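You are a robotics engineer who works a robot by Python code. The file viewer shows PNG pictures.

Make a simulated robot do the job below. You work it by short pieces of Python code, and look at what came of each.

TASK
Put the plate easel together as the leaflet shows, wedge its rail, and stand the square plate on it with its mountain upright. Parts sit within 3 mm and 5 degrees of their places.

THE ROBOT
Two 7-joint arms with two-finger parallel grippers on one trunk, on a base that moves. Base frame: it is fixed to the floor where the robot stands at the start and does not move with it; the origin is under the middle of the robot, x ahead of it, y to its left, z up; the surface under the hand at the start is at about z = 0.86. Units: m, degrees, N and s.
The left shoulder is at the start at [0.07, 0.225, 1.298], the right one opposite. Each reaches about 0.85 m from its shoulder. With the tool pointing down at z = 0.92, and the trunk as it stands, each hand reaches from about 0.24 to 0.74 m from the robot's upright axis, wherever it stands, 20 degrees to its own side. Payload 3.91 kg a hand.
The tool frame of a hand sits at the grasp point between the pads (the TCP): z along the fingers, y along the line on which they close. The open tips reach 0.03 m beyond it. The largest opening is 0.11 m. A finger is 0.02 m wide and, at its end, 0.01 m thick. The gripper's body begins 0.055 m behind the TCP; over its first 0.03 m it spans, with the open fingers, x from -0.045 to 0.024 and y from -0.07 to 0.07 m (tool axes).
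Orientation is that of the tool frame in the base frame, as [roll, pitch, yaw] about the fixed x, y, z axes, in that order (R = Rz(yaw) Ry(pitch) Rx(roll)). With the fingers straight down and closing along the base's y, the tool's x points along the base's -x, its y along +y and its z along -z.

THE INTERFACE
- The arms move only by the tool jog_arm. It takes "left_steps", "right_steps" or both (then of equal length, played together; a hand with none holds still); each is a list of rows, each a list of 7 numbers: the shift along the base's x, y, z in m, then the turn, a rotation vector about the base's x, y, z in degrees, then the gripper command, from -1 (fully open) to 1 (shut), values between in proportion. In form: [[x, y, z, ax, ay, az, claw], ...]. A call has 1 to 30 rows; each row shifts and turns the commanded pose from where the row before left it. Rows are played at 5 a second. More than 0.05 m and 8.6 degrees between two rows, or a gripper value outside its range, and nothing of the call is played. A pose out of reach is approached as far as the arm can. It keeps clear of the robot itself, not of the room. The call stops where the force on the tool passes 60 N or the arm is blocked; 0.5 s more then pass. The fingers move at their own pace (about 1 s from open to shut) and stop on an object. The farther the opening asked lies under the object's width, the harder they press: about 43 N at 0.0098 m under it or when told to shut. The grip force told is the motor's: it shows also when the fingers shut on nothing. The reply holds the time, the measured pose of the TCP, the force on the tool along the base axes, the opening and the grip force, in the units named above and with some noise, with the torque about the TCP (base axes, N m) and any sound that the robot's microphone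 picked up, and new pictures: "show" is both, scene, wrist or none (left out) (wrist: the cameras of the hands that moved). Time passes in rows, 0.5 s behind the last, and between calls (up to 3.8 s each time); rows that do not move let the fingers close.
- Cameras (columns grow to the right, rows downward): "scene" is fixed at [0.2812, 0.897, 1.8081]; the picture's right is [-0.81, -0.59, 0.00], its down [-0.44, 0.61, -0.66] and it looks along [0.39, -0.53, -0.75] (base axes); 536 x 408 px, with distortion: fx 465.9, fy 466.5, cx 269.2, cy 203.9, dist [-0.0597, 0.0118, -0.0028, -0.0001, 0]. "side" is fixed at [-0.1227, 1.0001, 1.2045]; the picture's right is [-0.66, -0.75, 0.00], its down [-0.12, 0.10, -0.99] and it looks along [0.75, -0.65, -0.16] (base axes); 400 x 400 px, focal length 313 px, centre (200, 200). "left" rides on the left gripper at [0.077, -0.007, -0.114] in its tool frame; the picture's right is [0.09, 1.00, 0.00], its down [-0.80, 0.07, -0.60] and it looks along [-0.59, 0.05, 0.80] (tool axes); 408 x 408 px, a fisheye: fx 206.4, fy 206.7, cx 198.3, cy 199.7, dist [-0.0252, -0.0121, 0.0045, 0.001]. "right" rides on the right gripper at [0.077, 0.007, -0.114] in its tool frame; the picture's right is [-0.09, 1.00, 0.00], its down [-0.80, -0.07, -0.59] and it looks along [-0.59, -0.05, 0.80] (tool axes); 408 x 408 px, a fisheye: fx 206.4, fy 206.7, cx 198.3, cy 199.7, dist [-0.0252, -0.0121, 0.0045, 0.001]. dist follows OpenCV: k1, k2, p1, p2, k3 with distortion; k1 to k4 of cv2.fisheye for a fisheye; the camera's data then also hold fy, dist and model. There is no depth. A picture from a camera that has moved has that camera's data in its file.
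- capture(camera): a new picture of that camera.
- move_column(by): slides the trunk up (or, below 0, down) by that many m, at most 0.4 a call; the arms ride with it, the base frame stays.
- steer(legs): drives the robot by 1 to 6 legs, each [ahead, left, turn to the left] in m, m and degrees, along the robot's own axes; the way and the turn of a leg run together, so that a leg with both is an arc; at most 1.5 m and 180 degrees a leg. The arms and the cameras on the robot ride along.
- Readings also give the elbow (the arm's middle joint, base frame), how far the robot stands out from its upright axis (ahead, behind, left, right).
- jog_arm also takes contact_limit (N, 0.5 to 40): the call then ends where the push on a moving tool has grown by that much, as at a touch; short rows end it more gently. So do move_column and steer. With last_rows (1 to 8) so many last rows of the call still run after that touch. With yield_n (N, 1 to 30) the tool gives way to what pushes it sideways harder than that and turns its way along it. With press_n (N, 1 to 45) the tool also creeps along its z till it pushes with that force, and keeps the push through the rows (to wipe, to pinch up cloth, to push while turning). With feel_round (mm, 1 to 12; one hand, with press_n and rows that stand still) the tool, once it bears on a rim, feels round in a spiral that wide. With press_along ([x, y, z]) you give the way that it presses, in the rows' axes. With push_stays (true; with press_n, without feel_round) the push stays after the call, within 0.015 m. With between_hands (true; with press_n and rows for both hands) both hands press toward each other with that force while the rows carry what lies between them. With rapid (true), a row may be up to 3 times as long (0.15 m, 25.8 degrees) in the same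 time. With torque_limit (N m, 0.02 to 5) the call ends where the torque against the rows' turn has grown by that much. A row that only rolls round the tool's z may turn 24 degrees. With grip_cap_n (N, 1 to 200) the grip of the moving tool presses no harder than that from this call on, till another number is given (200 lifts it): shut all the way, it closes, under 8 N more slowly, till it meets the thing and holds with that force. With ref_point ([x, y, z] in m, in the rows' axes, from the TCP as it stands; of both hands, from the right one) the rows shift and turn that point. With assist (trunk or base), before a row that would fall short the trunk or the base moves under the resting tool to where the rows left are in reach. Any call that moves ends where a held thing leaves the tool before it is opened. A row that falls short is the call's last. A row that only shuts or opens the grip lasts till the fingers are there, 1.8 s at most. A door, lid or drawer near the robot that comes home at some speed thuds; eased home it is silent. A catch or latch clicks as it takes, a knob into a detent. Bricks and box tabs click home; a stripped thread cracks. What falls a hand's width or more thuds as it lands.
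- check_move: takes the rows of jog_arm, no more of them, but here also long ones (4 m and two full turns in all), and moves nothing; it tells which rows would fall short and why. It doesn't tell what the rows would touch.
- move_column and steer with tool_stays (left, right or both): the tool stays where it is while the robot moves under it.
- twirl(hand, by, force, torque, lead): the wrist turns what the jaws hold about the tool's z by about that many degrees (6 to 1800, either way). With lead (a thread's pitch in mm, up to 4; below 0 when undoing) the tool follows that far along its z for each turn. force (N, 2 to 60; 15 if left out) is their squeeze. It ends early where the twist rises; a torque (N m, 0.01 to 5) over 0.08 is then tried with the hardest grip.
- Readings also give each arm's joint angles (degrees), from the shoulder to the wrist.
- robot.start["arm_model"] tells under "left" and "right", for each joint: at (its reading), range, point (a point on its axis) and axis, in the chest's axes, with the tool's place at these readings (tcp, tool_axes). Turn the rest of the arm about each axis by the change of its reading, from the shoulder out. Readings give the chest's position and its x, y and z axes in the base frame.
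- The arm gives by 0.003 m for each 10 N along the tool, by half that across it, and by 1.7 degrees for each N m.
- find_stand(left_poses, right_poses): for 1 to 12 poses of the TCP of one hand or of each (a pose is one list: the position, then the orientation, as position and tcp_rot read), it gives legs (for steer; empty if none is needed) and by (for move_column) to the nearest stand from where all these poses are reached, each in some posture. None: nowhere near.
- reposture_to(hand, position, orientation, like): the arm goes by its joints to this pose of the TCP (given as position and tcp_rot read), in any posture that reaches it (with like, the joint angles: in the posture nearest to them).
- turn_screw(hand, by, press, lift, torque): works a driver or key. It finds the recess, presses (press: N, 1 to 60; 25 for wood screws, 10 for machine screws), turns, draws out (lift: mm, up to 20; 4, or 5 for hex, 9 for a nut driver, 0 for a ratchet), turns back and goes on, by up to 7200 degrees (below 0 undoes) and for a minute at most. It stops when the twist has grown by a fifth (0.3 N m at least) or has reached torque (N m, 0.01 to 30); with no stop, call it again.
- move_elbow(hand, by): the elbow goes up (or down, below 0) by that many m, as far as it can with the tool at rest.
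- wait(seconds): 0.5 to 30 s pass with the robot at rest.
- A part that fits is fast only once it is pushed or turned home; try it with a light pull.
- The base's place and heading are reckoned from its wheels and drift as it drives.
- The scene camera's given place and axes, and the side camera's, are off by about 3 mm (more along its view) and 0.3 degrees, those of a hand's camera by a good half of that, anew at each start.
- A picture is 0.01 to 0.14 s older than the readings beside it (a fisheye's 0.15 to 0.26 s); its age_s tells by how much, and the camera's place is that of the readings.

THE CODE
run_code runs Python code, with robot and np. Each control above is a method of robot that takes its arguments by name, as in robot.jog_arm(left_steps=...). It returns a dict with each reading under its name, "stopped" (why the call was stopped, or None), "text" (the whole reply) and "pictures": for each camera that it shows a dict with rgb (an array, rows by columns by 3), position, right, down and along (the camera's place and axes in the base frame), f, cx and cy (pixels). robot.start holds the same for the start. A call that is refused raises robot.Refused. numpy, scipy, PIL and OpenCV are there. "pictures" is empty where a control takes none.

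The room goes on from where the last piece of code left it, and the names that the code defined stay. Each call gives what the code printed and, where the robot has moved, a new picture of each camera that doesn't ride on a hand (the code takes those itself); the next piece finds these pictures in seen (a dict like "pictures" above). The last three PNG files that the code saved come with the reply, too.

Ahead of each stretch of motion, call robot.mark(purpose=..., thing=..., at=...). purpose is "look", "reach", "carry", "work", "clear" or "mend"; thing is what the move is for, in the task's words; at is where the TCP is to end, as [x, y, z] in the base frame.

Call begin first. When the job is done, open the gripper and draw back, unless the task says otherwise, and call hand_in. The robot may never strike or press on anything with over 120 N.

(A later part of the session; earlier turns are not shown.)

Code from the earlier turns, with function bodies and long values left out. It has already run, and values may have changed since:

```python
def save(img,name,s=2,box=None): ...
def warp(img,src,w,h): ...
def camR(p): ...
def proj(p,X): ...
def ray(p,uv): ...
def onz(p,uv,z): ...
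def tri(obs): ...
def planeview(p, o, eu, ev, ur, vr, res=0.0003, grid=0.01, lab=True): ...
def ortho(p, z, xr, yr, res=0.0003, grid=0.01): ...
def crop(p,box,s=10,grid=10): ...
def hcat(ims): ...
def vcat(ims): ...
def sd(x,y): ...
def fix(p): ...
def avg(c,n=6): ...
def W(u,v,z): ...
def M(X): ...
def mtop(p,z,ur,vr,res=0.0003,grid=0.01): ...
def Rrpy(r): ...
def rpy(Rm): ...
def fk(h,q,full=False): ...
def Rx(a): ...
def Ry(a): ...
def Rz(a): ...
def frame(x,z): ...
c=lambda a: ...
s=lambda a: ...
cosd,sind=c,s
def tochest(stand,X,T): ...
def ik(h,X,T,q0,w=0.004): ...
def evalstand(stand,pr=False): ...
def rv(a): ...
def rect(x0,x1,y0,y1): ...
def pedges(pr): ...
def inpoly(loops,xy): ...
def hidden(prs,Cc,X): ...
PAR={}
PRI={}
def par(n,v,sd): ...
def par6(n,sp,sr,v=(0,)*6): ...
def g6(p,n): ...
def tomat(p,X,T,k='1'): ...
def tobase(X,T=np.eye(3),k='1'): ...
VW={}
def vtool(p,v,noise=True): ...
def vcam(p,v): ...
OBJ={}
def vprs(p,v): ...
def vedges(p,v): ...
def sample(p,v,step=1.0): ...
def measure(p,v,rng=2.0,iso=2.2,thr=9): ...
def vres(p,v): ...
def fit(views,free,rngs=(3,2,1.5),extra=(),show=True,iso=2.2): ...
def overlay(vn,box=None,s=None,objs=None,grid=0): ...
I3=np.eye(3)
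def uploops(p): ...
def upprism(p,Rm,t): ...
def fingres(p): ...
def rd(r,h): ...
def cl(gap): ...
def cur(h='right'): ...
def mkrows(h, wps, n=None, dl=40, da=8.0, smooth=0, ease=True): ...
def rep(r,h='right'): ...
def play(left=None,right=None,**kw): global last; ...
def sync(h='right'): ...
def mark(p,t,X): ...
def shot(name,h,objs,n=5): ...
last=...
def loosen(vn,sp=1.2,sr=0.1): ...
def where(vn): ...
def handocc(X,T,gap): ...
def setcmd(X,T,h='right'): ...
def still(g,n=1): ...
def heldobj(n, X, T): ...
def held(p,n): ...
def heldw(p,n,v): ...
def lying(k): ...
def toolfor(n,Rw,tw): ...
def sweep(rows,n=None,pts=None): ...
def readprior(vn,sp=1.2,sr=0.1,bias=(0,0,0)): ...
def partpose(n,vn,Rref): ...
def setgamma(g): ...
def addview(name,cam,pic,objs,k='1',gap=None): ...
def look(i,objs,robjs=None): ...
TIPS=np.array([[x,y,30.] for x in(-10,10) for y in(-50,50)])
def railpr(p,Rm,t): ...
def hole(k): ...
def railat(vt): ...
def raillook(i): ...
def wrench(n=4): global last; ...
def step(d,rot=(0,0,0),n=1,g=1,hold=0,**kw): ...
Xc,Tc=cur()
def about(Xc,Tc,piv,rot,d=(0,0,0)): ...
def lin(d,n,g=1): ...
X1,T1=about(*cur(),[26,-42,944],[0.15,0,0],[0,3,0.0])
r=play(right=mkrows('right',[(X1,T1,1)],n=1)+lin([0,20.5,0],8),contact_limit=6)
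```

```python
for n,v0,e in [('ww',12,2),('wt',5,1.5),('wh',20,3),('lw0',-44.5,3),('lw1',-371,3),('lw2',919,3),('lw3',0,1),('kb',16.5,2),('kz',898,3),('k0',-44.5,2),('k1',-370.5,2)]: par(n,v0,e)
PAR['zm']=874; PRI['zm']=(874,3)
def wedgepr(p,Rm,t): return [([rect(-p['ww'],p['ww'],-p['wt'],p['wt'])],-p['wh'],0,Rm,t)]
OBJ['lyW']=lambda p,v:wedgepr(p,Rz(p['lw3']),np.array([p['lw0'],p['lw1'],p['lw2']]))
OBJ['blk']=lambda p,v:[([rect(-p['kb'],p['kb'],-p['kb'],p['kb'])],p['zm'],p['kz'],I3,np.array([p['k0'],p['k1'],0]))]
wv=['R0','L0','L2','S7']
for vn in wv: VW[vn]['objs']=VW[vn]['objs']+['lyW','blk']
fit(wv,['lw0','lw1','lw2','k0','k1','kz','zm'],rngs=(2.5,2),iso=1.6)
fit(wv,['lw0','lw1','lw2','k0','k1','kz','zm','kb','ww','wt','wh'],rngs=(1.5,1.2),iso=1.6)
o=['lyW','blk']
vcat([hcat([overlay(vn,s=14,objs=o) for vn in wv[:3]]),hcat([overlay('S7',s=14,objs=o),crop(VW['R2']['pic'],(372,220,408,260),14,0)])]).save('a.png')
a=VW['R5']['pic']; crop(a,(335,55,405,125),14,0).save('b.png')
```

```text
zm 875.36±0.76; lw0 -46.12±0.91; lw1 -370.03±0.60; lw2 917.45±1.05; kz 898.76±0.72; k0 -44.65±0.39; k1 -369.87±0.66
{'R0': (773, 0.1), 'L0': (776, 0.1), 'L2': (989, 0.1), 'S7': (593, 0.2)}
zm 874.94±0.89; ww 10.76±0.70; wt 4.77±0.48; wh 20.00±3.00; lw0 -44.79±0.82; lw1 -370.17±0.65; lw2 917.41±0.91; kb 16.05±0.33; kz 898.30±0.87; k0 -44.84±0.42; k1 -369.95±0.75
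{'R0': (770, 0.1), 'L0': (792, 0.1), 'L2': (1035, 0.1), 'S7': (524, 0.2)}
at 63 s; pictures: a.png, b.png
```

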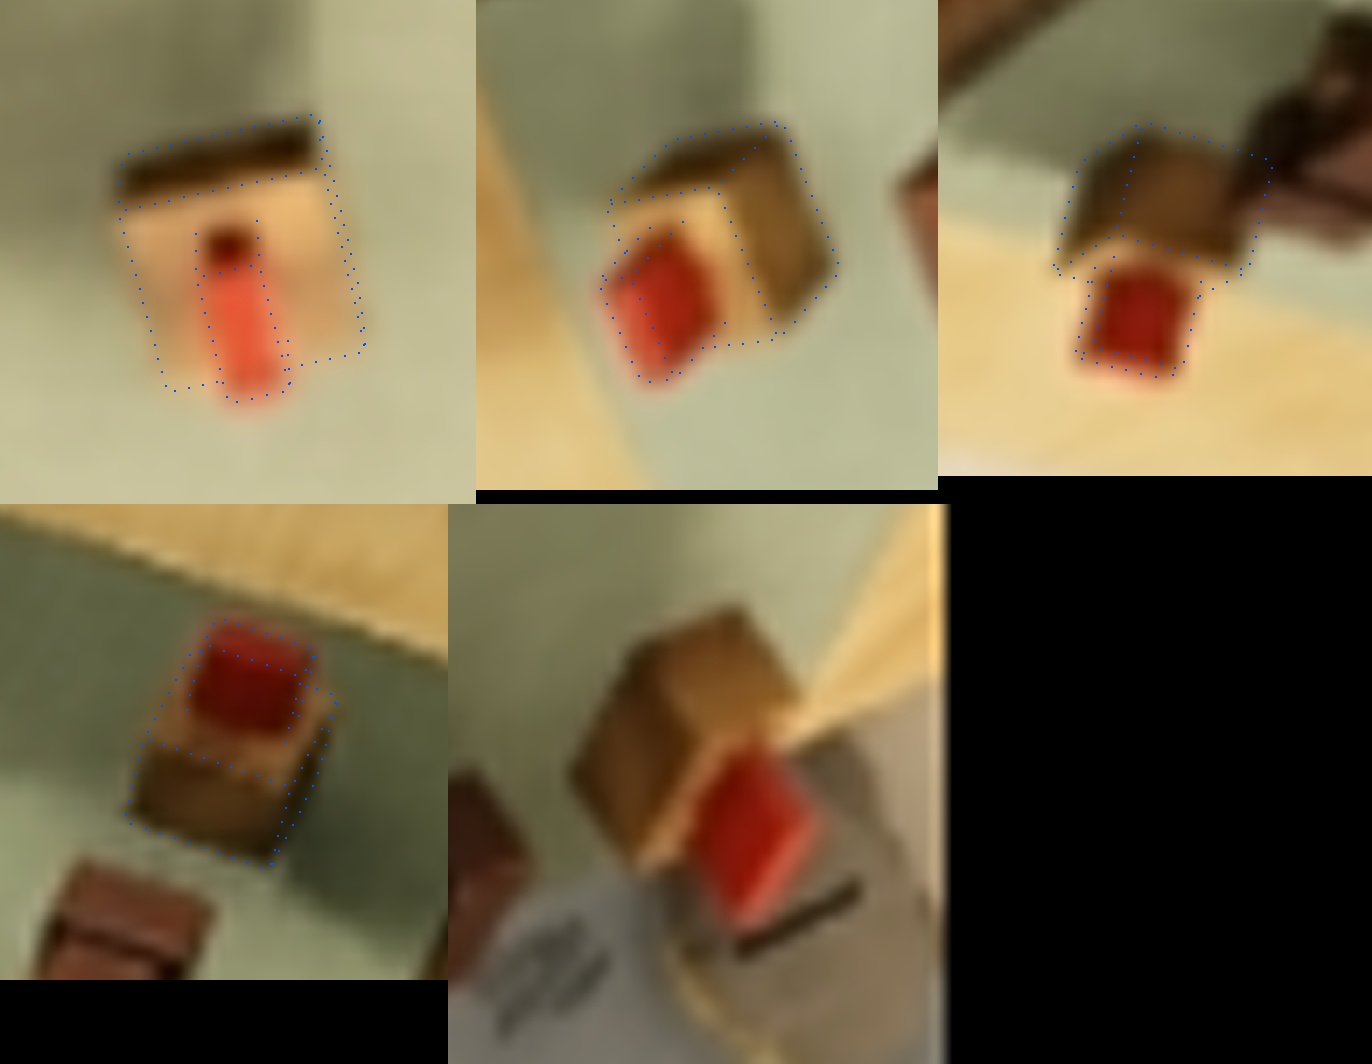

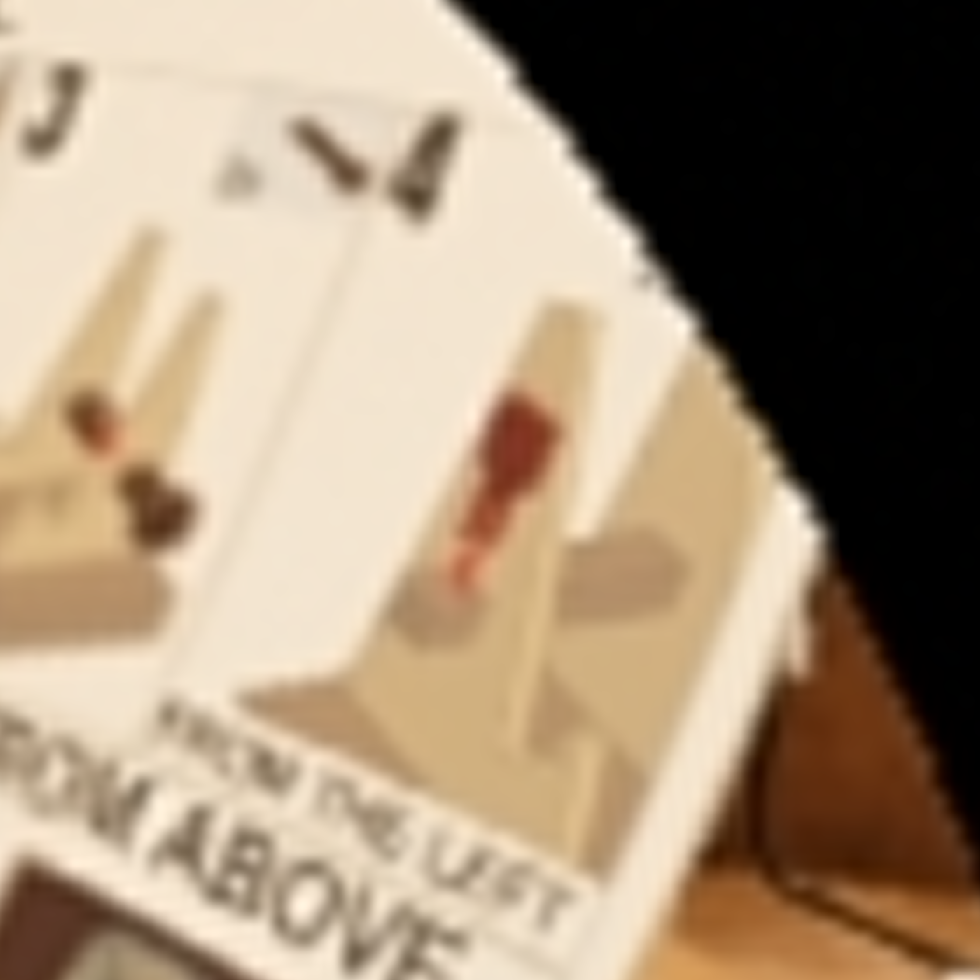

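```python
setcmd(*vtool(PAR,VW['R19']))
Tw=frame([0,1,0],[0,-sind(15),-cosd(15)])
def wedgegrasp():
    lead=np.array([PAR['lw0'],PAR['lw1']-PAR['wt']+1.3,PAR['kz']+8.0])   # pad corner next to the upright
    return lead-Tw@[-10,0,28]
XgW=wedgegrasp(); print(XgW)
Xc,Tc=cur()
pl=mkrows('right',[(Xc+[0,-35,20],Tc,0),(XgW+[0,0,35],Tw,0),(XgW,Tw,0),(XgW+[0,0,80],Tw,0),([26,-20,1130],Tw,0),([26,75,1130],Tw,0),([26,63,980],Tw,0)],n=30)
print(robot.check_move(right_steps=pl)['text'])
mark('clear','rail',Xc+[0,-35,20])
r=play(right=mkrows('right',[(Xc+[0,-1.2,0],Tc,1)],n=1)+still(1,1)+still(cl(46),1))
rr=mkrows('right',[(Xc+[0,-35,20],Tc,cl(46)),(XgW+[0,0,35],Tw,cl(42))],smooth=1)
sweep(rr,'g0',TIPS); ck=robot.check_move(right_steps=rr)['text']; print(ck); assert 'every row' in ck
mark('reach','wedge',XgW)
r=play(right=rr)
R20=shot('R20','right',['lyW','blk'])
overlay('R20',(0,0,408,260),3).save('a.png'); overlay('R20',(150,120,240,220),9).save('b.png')
```

```text
[ -44.78627089 -356.72716148  930.75800667]
right hand would fall short: row 21, 22, 23, 24, 25, 28, 29, 30 (row 21: joint 2, 5 at its end (1 is at the shoulder); short by 0.036 m and 0.0 degrees; another posture of the arm reaches the last pose; with assist the robot looks for a place from which the rows are in reach)
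right t 64.8 stop: None X [ 25.5 -66.8 960.5] dX [-0.5  1.2  0.2] dR [ 0.02 -0.07 -0.13] F [0.2 0.1 0.1] Tq [-0.01  0.    0.  ] gap 0.0455 0.2 q [65.4, 70.1, -84.6, 120.2, -49.2, -7.3, -109.3] chest 1.2965
   left_mean force [0.15, 0.18, 0.13]
   right_mean force [-0.11, -0.05, 0.49]
   right joints allow a turn about the tool's z of [280.0, -60.0]
[ 26. -84. 970.] low [ 76. -78. 939.] body [  96. -150.  995.]
[  21. -118.  979.] low [  71. -114.  948.] body [  92. -183. 1008.]
[  11. -155.  977.] low [  61. -154.  945.] body [  82. -216. 1013.]
[   1. -192.  975.] low [  51. -194.  943.] body [  71. -249. 1017.]
[  -9. -228.  973.] low [  41. -234.  942.] body [  61. -280. 1021.]
[ -19. -265.  971.] low [  31. -274.  941.] body [  51. -311. 1025.]
[ -30. -302.  969.] low [  20. -295.  938.] body [  41. -273. 1021.]
[ -40. -338.  967.] low [  10. -335.  935.] body [  30. -304. 1016.]
[ -45. -357.  966.] low [ -95. -355.  934.] body [-115. -319. 1013.]
every row is in reach
right t 67.9 stop: None X [ -46.9 -355.6  963.5] dX [-2.1  1.1 -2.3] dR [-0.   -0.19  0.01] F [-0.4 -0.2 -0.5] Tq [-0.02  0.   -0.01] gap 0.0428 0.1 q [18.2, 97.0, -41.6, 138.2, -83.8, -17.2, -105.0] chest 1.2946
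   right joints allow a turn about the tool's z of [270.0, -60.0]
at 68 s; pictures: scene, side, a.png, b.png
```

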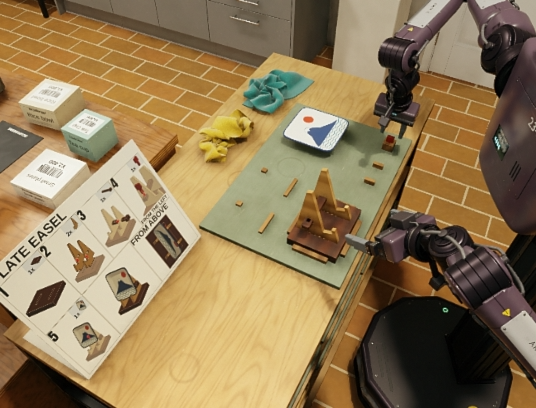

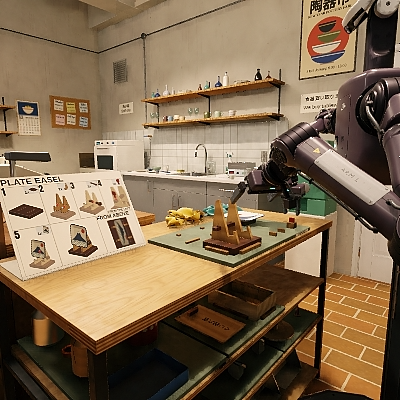

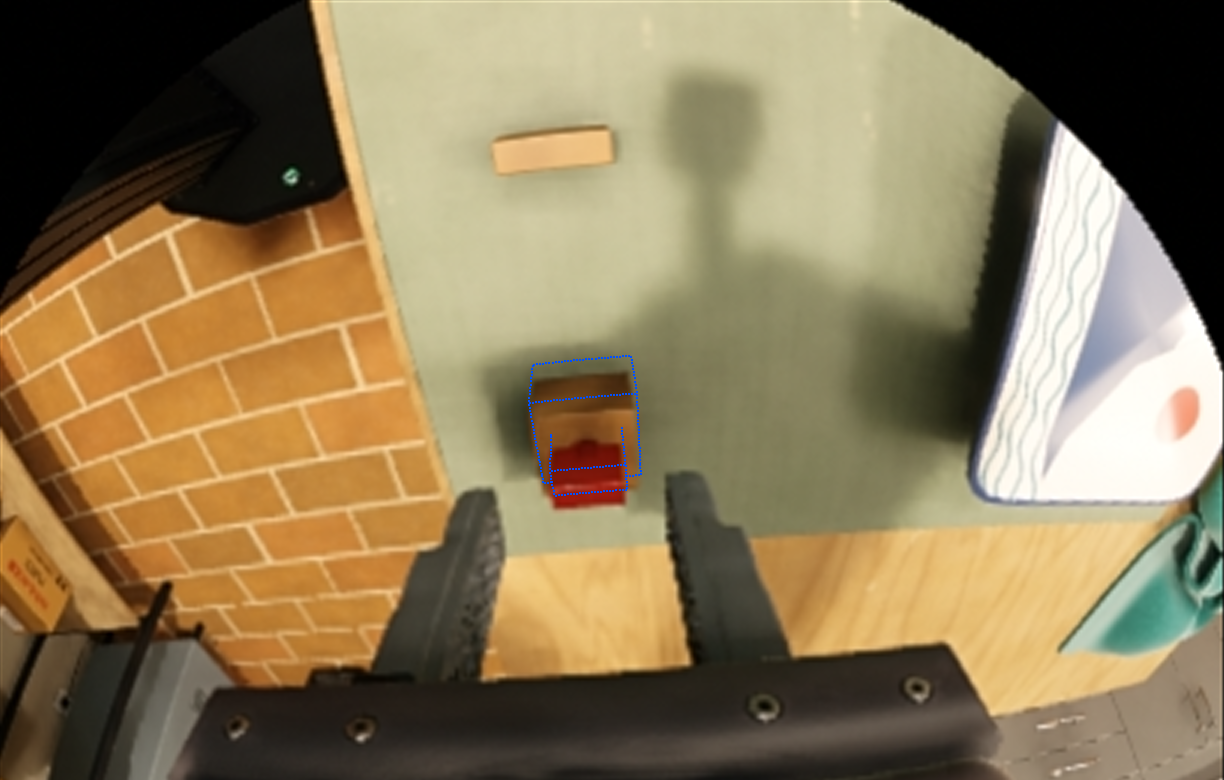

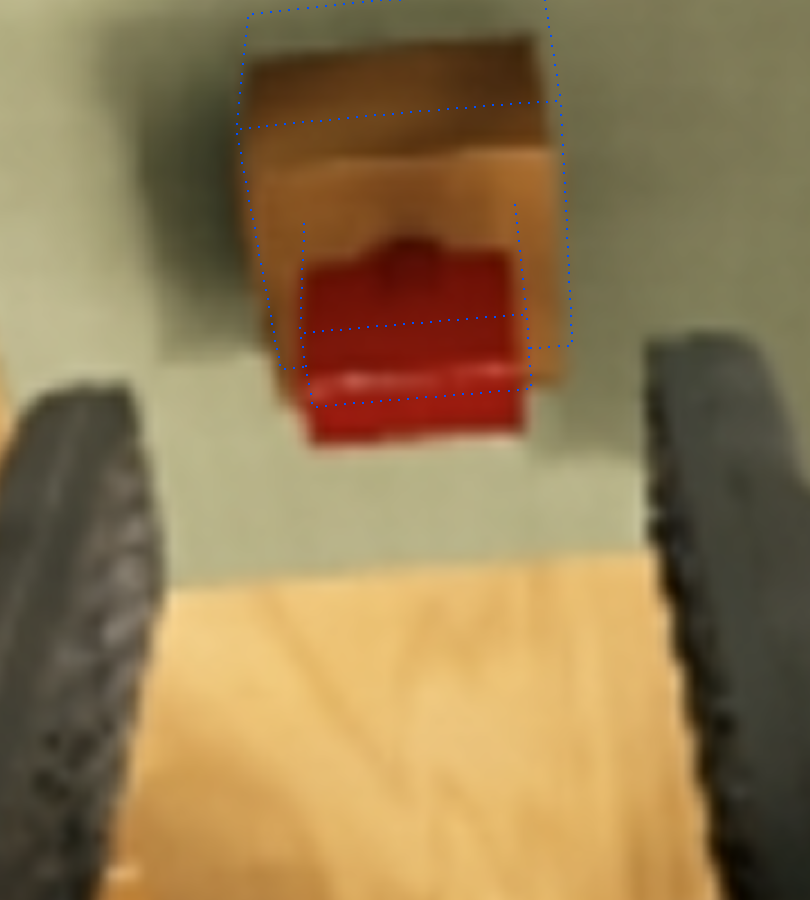

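```python
for n in('lw1','k1'): PAR[n]-=4
for n in('lw0','lw1','k0','k1'): PRI[n]=(PAR[n],4)
PAR['nR201']=1.5; PAR['nR202']=1
OBJ['blk']=lambda p,v:[([rect(-p['kb'],p['kb'],-p['kb'],p['kb'])],p['zm'],p['kz'],Rz(p['lw3']),np.array([p['k0'],p['k1'],0]))]
for n in('lw2','kz','zm'): PRI[n]=(PAR[n],1.0)
fit(['R20'],['lw0','lw1','k0','k1','nR20*'],rngs=(3,2),extra=[readprior('R20',bias=(1,-1,1))],show=False)
fit(['R20'],['lw*','k0','k1','kz','zm','kb','ww','wt','nR20*'],rngs=(2,1.5,1.2),extra=[readprior('R20',bias=(1,-1,1))]); where('R20')
hcat([overlay('R20',(165,115,225,180),12),crop(R20,(165,115,225,180),12,5)]).save('b.png')
XgW=wedgegrasp(); print(XgW)
def chest(): 
    Rc=np.array(last['chest axes']).T; return tomat(PAR,last['chest position'],Rc)
def myik(X,T,q0,dz=0,h='right'):
    pc,Rc=chest(); return ik(h,Rc.T@(np.array(X)-pc-[0,0,dz])/1000,Rc.T@T,q0)
for dz in(0,60,120):
    q=np.array(last['right_joint angles'])
    for X in [XgW,[-10,-200,1050],[26,-60,1110],[26,75,1110],[26,63,1010],[26,63,980]]:
        q,e,m=myik(X,Tw,q,dz); print(dz,np.round(X),q.round(),round(e,4),round(m))
Xi=np.array([26,64,1012.])
for nm,wps in {'behind':[XgW+[0,0,60],[120,-110,1012],[120,70,1012],[26,85,1012],Xi,Xi-[0,0,32]],
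               'over':[XgW+[0,0,60],[26,-130,1110],[26,70,1110],Xi,Xi-[0,0,32]],
               'overfront':[XgW+[0,0,60],[-15,-150,1050],[-15,70,1040],[26,75,1030],Xi,Xi-[0,0,32]]}.items():
    print(nm,robot.check_move(right_steps=mkrows('right',[(np.array(w,float),Tw,0) for w in wps],n=30))['text'])
```

```text
zm 875.23±0.78; ww 10.90±0.23; wt 4.79±0.17; lw0 -45.59±0.84; lw1 -375.69±1.35; lw2 917.48±0.98; lw3 -0.33±0.57; kb 16.01±0.19; kz 898.01±0.70; k0 -45.55±0.83; k1 -375.10±1.12
{'R20': (176, 0.19, 0.31, 0.29, 0.29, 0.1, 0.02, -0.01)}
R20 seen [ -46.1 -356.6  964.1] -cmd [-1.3  0.1 -1.6] [-0.09 -0.22  0.03] -read [ 0.8 -1.   0.6] [-0.09 -0.02  0.01]
[ -45.59424492 -362.27322537  930.46575357]
0 [ -46. -362.  930.] [ -29.  114.  -11.  135.  -59.  -15. -104.] 0.0001 9
0 [ -10 -200 1050] [-40. 140.  34. 131. -68.  19. -78.] 0.0001 7
0 [  26  -60 1110] [-57. 147.  62. 110. -84.  25. -82.] 0.0303 0
0 [  26   75 1110] [-66. 147.  76. 105. -84.  20. -81.] 0.119 0
0 [  26   63 1010] [-66. 147.  62. 108. -70.  15. -78.] 0.1243 0
0 [ 26  63 980] [-66. 147.  57. 109. -65.  14. -78.] 0.1324 0
60 [ -46. -362.  930.] [  38.   87.  -77.  124.  -73.  -30. -114.] 0.0001 11
60 [ -10 -200 1050] [ 120.   47. -136.  127.  -74.    5.  -80.] 0.0001 10
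60 [  26  -60 1110] [ 125.   19. -133.  106.  -68.   29.  -76.] 0.0 14
60 [  26   75 1110] [ 118.   -6. -133.   77.  -68.   42.  -78.] 0.0001 14
60 [  26   63 1010] [ 102.   -3. -131.   72.  -70.   27.  -80.] 0.0001 14
60 [ 26  63 980] [  97.   -3. -130.   68.  -70.   24.  -81.] 0.0001 14
120 [ -46. -362.  930.] [  35.   80.  -82.  115.  -63.  -34. -120.] 0.0 21
120 [ -10 -200 1050] [ 105.   47. -132.  121.  -73.   -4.  -82.] 0.0001 11
120 [  26  -60 1110] [ 115.   19. -132.  102.  -68.   20.  -76.] 0.0 15
120 [  26   75 1110] [ 109.   -5. -132.   73.  -69.   34.  -79.] 0.0001 15
120 [  26   63 1010] [  92.   -4. -128.   64.  -71.   20.  -84.] 0.0001 13
120 [ 26  63 980] [  86.   -4. -127.   58.  -72.   16.  -87.] 0.0001 12
behind right hand would fall short: row 15, 16, 17, 18, 19, 20, 21, 22, 23 (row 15: joint 1, 2 at its end (1 is at the shoulder); short by 0.018 m and 0.0 degrees; another posture of the arm reaches the last pose; with assist the robot looks for a place from which the rows are in reach)
over right hand would fall short: row 16, 17, 18, 19, 20, 21, 22, 23, 28, 29, 30 (row 16: joint 2, 5 at its end (1 is at the shoulder); short by 0.02 m and 0.0 degrees; another posture of the arm reaches the last pose; with assist the robot looks for a place from which the rows are in reach)
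overfront right hand would fall short: row 16, 17, 18, 19, 20, 21, 22, 23, 24, 25, 29 (row 16: joint 1, 2, 5 at its end (1 is at the shoulder); short by 0.005 m and 0.0 degrees; another posture of the arm reaches the last pose; with assist the robot looks for a place from which the rows are in reach)
at 68 s; pictures: scene, side, b.png
```

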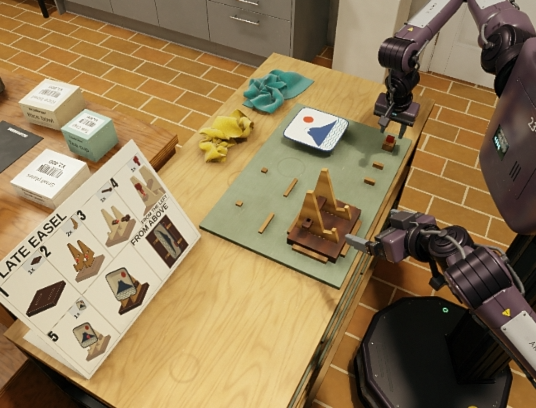

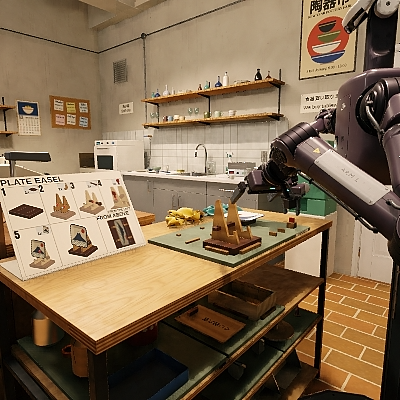

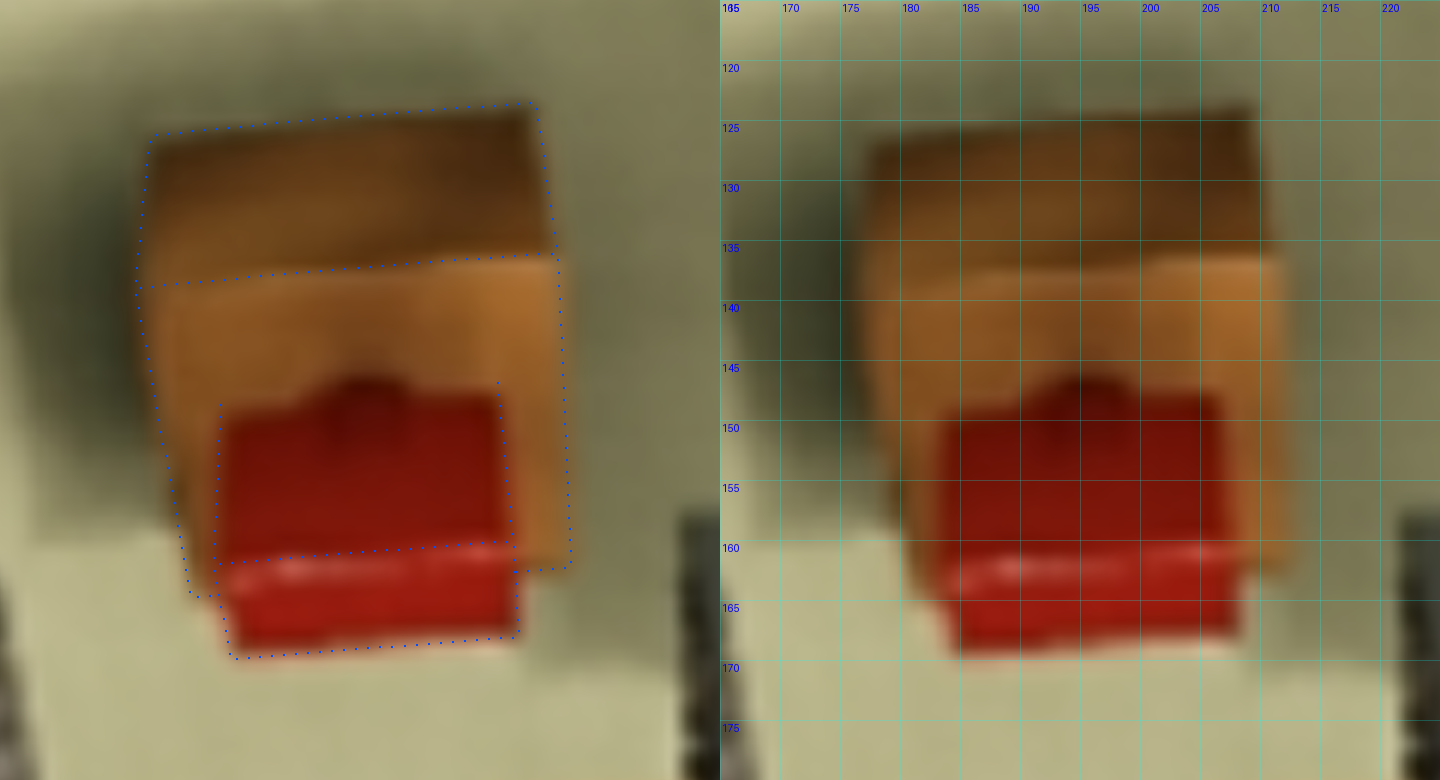

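```python
def Tt(t): return frame([0,1,0],[0,sind(t),-cosd(t)])
for t in(0,10,20):
  for nm,wps in {'behind':[(XgW+[0,0,45],Tw),([105,-130,1010],Tt(t)),([105,70,1010],Tw),([26,72,1012],Tw),(Xi,Tw),(Xi-[0,0,32],Tw)],
               'over':[(XgW+[0,0,45],Tw),([26,-130,1100],Tt(t)),([26,60,1110],Tt(t-10)),(Xi+[0,8,20],Tw),(Xi-[0,0,32],Tw)]}.items():
    print(t,nm,robot.check_move(right_steps=mkrows('right',[(XgW,Tw,0)]+[(np.array(w,float),T_,0) for w,T_ in wps],n=30))['text'])
OBJ['tips']=lambda p,v:(lambda X,T,g:[([rect(-9.6,9.6,k*g,k*(g+8))],0,27.6,T,X) for k in(1,-1)])(*vtool(p,VW[v['with']]),VW[v['with']]['gap']/2)
par6('sR',2,2); OBJ['stR']=lambda p,v:railpr(p,rv(g6(p,'sR')[3:]),np.array([26,-45,p['zb']+44.4])+g6(p,'sR')[:3])
EAS=['base','stA','stB','stR']
for c_,h in(('L','left'),('S','scene')): shot(c_+'20',h,EAS); VW[c_+'20']['with']='R20'
for k in 'AB':
    for j,x in enumerate([0.3,0.5,0,0,0,0]): PAR['s%s%d'%(k,j)]=x
fit(['L20','S20'],['nL20*'],rngs=(3,2),show=False); fit(['L20','S20'],['nL20*','sA*','sB*','sR*'],rngs=(2,1.5,1.2))
o=['tips','lyW','blk']
hcat([overlay('L20',objs=o,s=12),overlay('S20',objs=o,s=12)]).save('a.png')
hcat([overlay('L20',(120,50,245,170),7),overlay('S20',(280,150,370,262),7)]).save('b.png')
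```

```text
0 behind right hand would fall short: row 19, 20, 21, 22, 23, 24, 25 (row 19: joint 1, 2 at its end (1 is at the shoulder); short by 0.016 m and 1.0 degrees; another posture of the arm reaches the last pose; with assist the robot looks for a place from which the rows are in reach)
0 over right hand would fall short: row 20, 21, 22, 23, 24, 25, 26, 27, 28 (row 20: joint 2, 5 at its end (1 is at the shoulder); short by 0.013 m and 1.0 degrees; another posture of the arm reaches the last pose; with assist the robot looks for a place from which the rows are in reach)
10 behind right hand would fall short: row 20, 21, 22, 23, 24, 25 (row 20: joint 1, 2 at its end (1 is at the shoulder); short by 0.018 m and 2.0 degrees; another posture of the arm reaches the last pose; with assist the robot looks for a place from which the rows are in reach)
10 over right hand would fall short: row 22, 23, 24, 25, 26, 27, 28 (row 22: joint 1, 2 at its end (1 is at the shoulder); short by 0.016 m and 1.0 degrees; another posture of the arm reaches the last pose; with assist the robot looks for a place from which the rows are in reach)
20 behind right hand would fall short: row 20, 21, 22, 23, 24, 25 (row 20: joint 1, 2 at its end (1 is at the shoulder); short by 0.003 m and 1.0 degrees; another posture of the arm reaches the last pose; with assist the robot looks for a place from which the rows are in reach)
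20 over right hand would fall short: row 22, 23, 24, 25, 26, 27, 28 (row 22: joint 1, 2 at its end (1 is at the shoulder); short by 0.013 m and 1.0 degrees; another posture of the arm reaches the last pose; with assist the robot looks for a place from which the rows are in reach)
sA0 1.40±0.71; sA1 0.42±0.51; sA2 -0.49±0.70; sA3 0.27±0.40; sA4 0.10±0.51; sA5 -0.06±0.32; sB0 0.07±1.15; sB1 0.50±0.94; sB2 0.07±1.01; sB3 0.13±0.57; sB4 0.47±0.71; sB5 -0.17±0.46; sR0 -0.71±1.48; sR1 -0.25±1.26; sR2 0.30±0.76; sR3 -0.12±0.87; sR4 0.64±1.06; sR5 -0.63±1.74
{'L20': (951, 0.1, -0.02, -0.98, -1.45, -0.02, 0.08, 0.0), 'S20': (363, 0.2)}
at 68 s; pictures: scene, side, a.png, b.png
```

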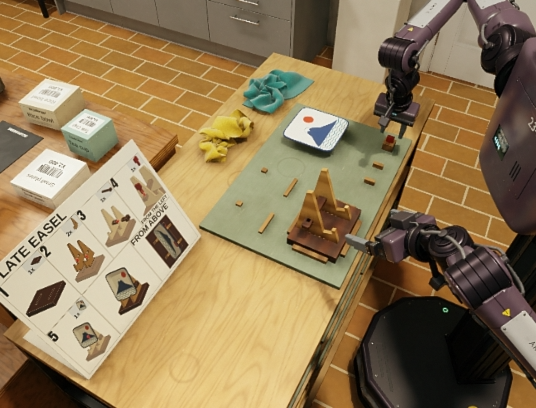

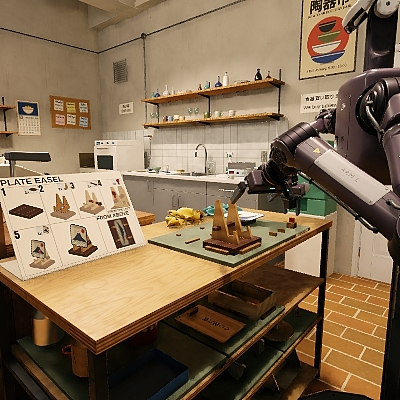

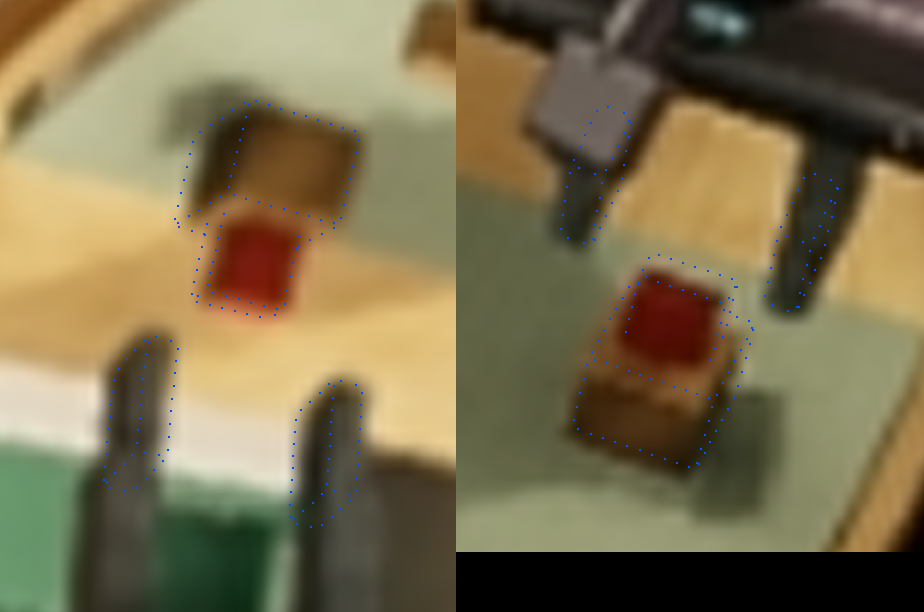

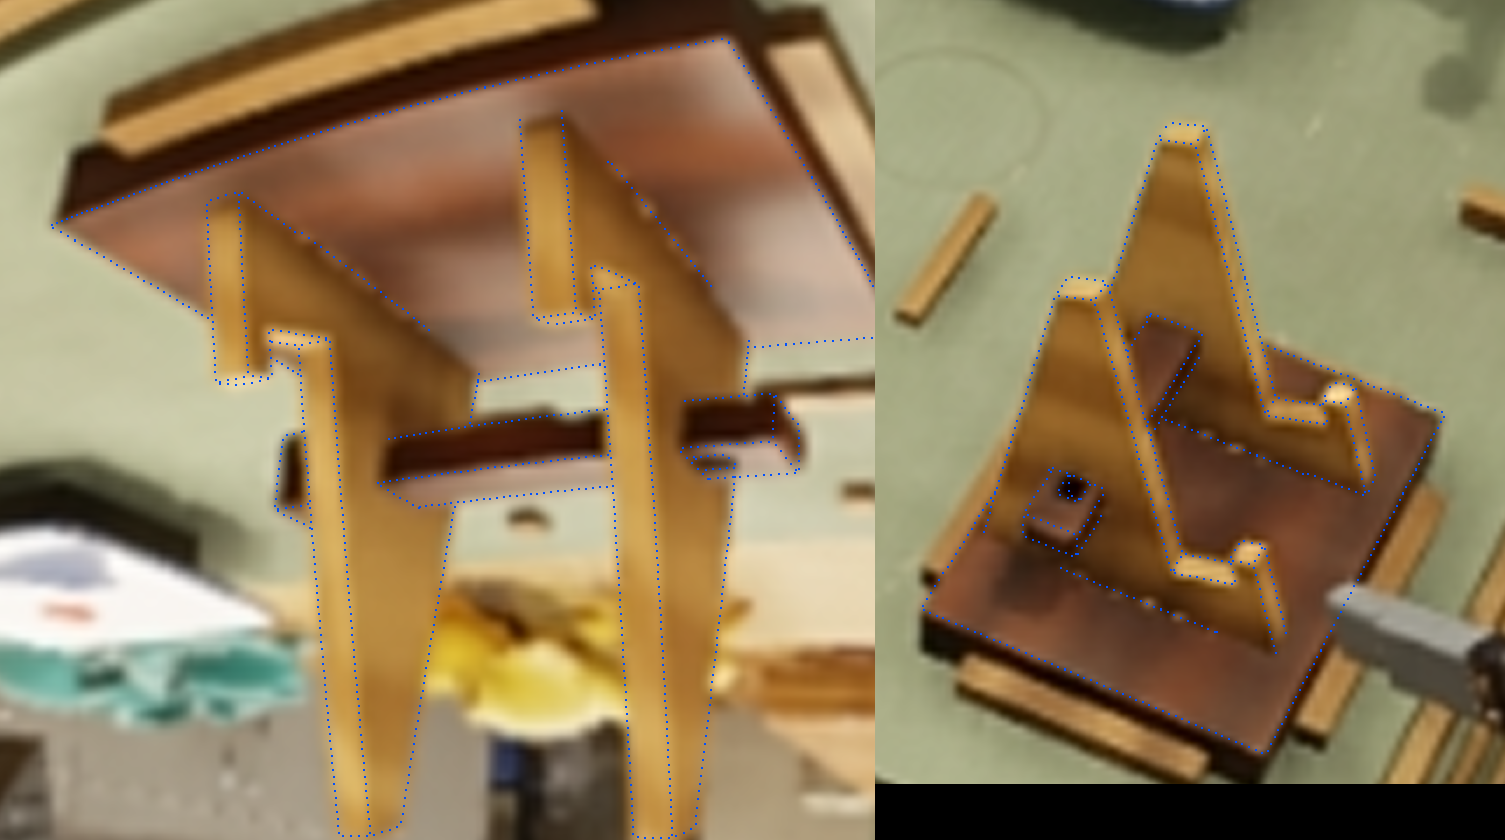

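```python
for dz in(60,80,100):
  for t in(-15,0):
    wps=[([105,-130,1010-dz],Tt(t)),([105,70,1010-dz],Tw),([26,72,1012-dz],Tw),(Xi-[0,0,dz],Tw),(Xi-[0,0,32+dz],Tw)]
    print(dz,t,robot.check_move(right_steps=mkrows('right',[(XgW,Tw,0)]+[(np.array(w,float),T_,0) for w,T_ in wps],n=30))['text'])
for vn in('L20','S20'): VW[vn]['objs']=EAS+['tips','lyW','blk']
loosen('R20',2.5,0.1)
PAR['lw1']+=2.5;PAR['k1']+=2.5;PAR['nR201']+=2.5
wv=['R20','L20','S20','R0','L0']
fit(wv,['lw*','k0','k1','kz','zm','kb','ww','wt','nR20*','nL20*'],rngs=(2,1.5,1.2),extra=[readprior('R20',2.0)]); X,T=where('R20')
print(wedgegrasp()-X)
hcat([overlay('L20',objs=o,s=12),overlay('S20',objs=o,s=12),overlay('R20',(165,115,225,180),9)]).save('a.png')
```

```text
60 -15 every row is in reach
60 0 every row is in reach
80 -15 every row is in reach
80 0 every row is in reach
100 -15 every row is in reach
100 0 every row is in reach
zm 875.24±0.59; ww 10.70±0.23; wt 4.71±0.16; lw0 -45.38±0.48; lw1 -370.61±0.67; lw2 917.35±0.75; lw3 -0.36±0.56; kb 15.76±0.17; kz 897.86±0.57; k0 -45.31±0.40; k1 -370.29±0.63
{'R20': (176, 0.18, 0.37, 3.31, -2.13, 0.11, 0.02, -0.01), 'L20': (985, 0.1, -0.01, -1.14, -1.49, -0.0, 0.07, 0.04), 'S20': (375, 0.2), 'R0': (594, 0.1), 'L0': (730, 0.1)}
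R20 seen [ -46.  -353.6  961.7] -cmd [-1.3  3.1 -4.1] [-0.08 -0.22  0.03] -read [ 0.9  2.  -1.8] [-0.08 -0.03  0.01]
[  0.66446119  -3.49550385 -31.38107391]
at 68 s; pictures: scene, side, a.png
```

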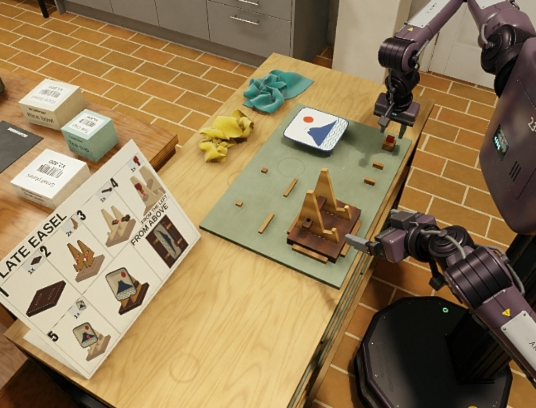

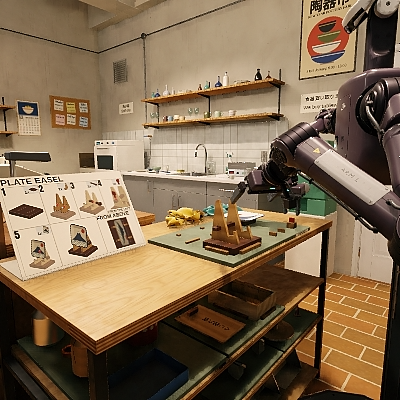

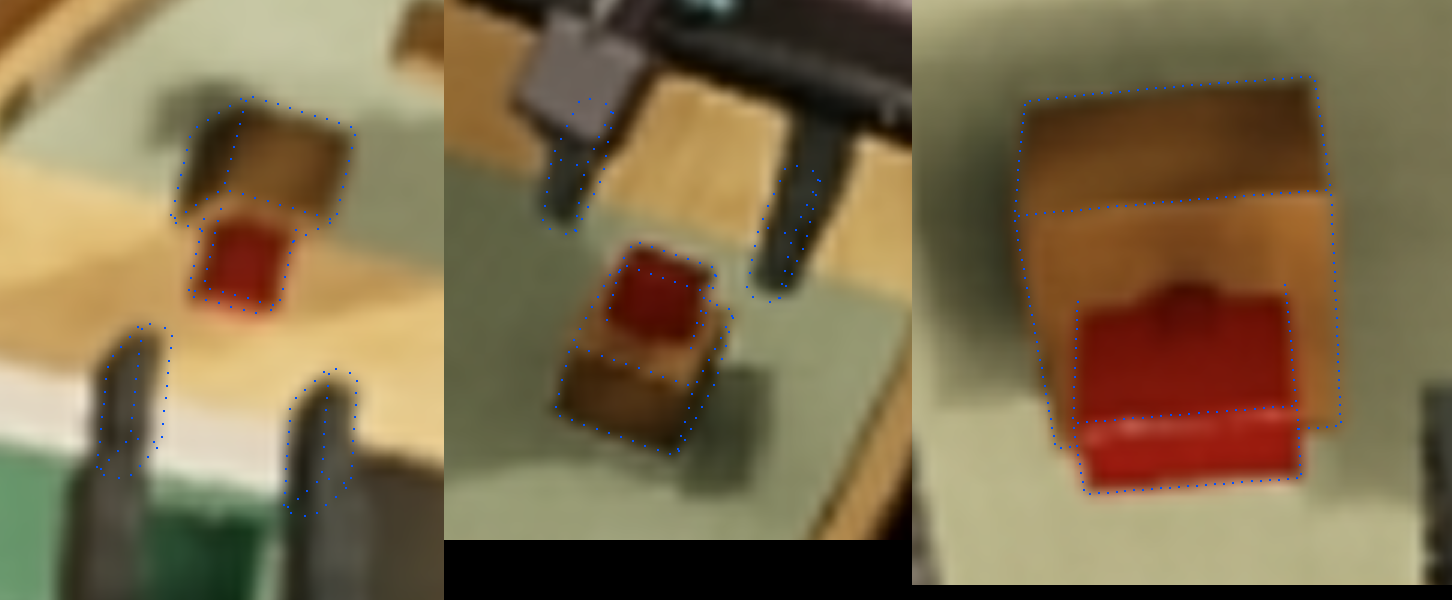

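```python
setcmd(*vtool(PAR,VW['R20'])); Xc,Tc=cur()
mark('reach','wedge',Xc+[0.7,-4.0,-31.8])
r=play(right=mkrows('right',[(Xc+[0.7,-4.0,-31.8],Tw,cl(31))],n=3))
R21=shot('R21','right',['lyW','blk']); loosen('R21',2.5,0.1)
X,T=vtool(PAR,VW['R21']); d=cur()[0]-X
for i in range(3): PAR['nR21%d'%i]=float(d[i])
fit(['R21'],['nR21*'],rngs=(3,2,1.2),extra=[readprior('R21',2.0)]); X,T=where('R21'); print(wedgegrasp()-X)
hcat([overlay('R21',(155,130,235,215),9),crop(R21,(155,130,235,215),9,5)]).save('b.png')
```

```text
right t 68.9 stop: None X [ -45.9 -358.5  932. ] dX [-0.5 -0.9  2.1] dR [-0.1  -0.1  -0.01] F [-0.4  0.1 -0.6] Tq [ 0.01 -0.02  0.02] gap 0.0308 0.0 q [15.1, 94.1, -44.7, 134.0, -80.1, -22.5, -107.9] chest 1.295
   right joints allow a turn about the tool's z of [280.0, -60.0]

{'R21': (94, 0.47, 0.58, 4.98, -3.98, 0.06, -0.04, -0.0)}
R21 seen [ -45.5 -355.7  930. ] -cmd [-0.2  1.9  0.1] [-0.15 -0.06 -0.01] -read [ 0.3  2.8 -2. ] [-0.05  0.04 -0.  ]
[ 0.16081653 -1.39006411  0.30998527]
at 69 s; pictures: scene, side, b.png
```

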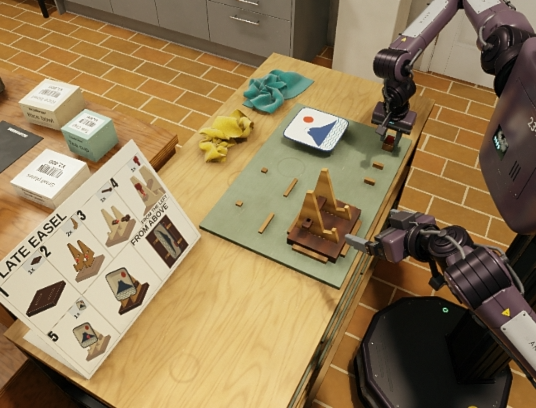

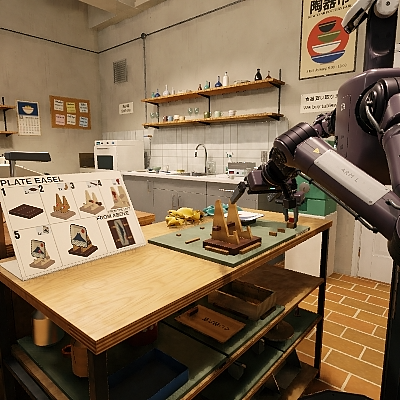

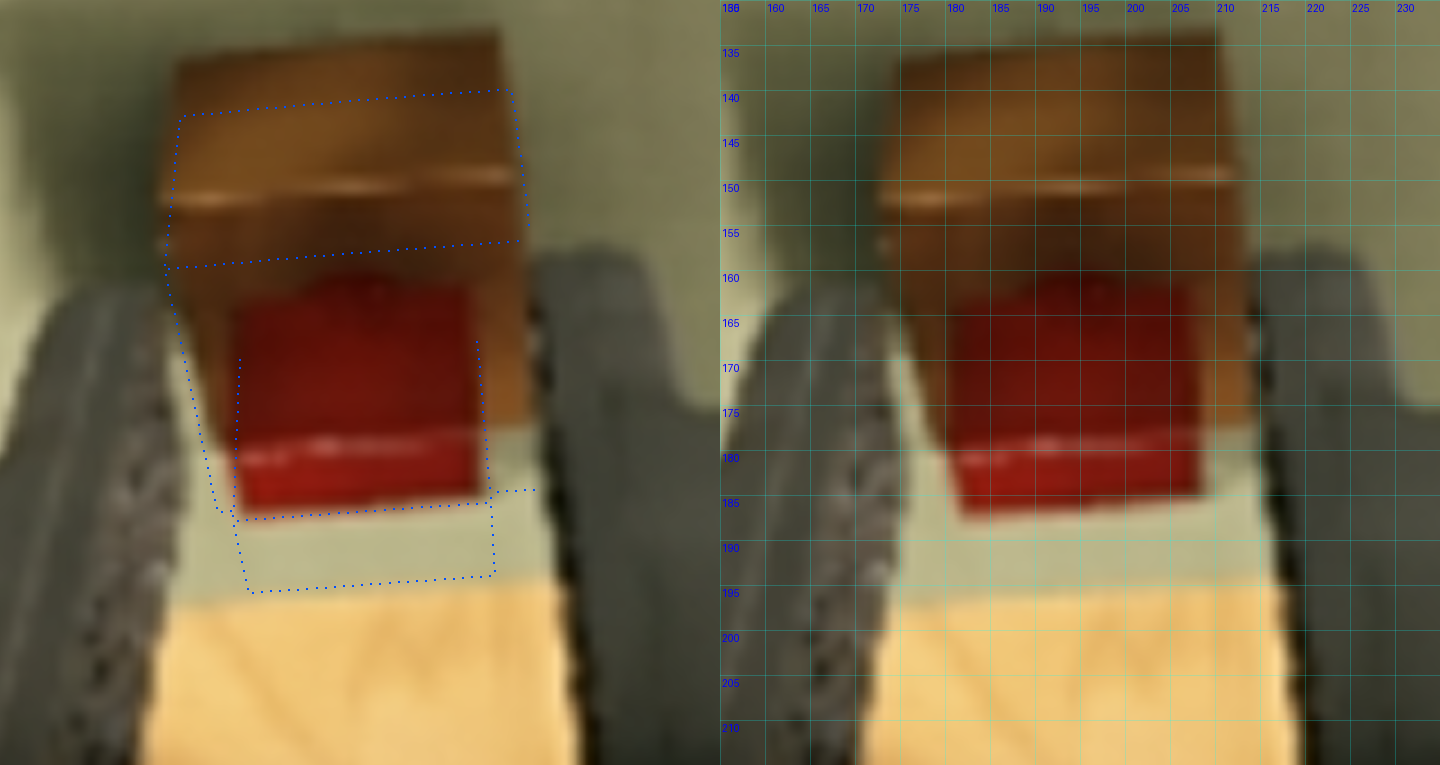

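```python
last=robot.wait(seconds=0.5); rep(last)
old21=R21
R21=shot('R21','right',['lyW','blk']); loosen('R21',2.5,0.1)
im0=overlay('R21',(155,130,235,215),8)
fit(['R21'],['nR21*'],rngs=(4,2,1.2),extra=[readprior('R21',2.0)]); X,T=where('R21'); print(wedgegrasp()-X)
hcat([im0,overlay('R21',(155,130,235,215),8)]).save('b.png')
for c_,h in(('L','left'),('S','scene')): shot(c_+'21',h,EAS); VW[c_+'21']['with']='R21'
fit(['L21'],['nL21*'],rngs=(3,1.5))
hcat([overlay('L21',objs=o,s=14),overlay('S21',objs=o,s=14)]).save('a.png')
```

```text
right t 69.4 stop: None X [ -45.9 -358.3  932.4] dX [-0.6 -0.7  2.5] dR [-0.1  -0.1  -0.01] F [-0.9 -0.6  0.4] Tq [ 0.04 -0.02  0.02] gap 0.0308 0.2 q [15.1, 94.2, -44.7, 134.1, -80.1, -22.5, -107.9] chest 1.295
   left_mean force [0.23, 0.18, 0.12]
   right_mean force [0.02, 0.22, -0.18]

{'R21': (166, 0.27, 0.56, 1.48, -3.14, 0.04, -0.02, -0.01)}
R21 seen [ -45.6 -359.1  931.2] -cmd [-0.3 -1.5  1.3] [-0.15 -0.08  0.  ] -read [ 0.3 -0.8 -1.2] [-0.05  0.01  0.01]
[ 0.24488657  1.95935935 -0.89829643]

{'L21': (938, 0.11, -0.43, -0.84, -0.9, -0.01, 0.02, 0.0)}
at 69 s; pictures: scene, side, b.png, a.png
```

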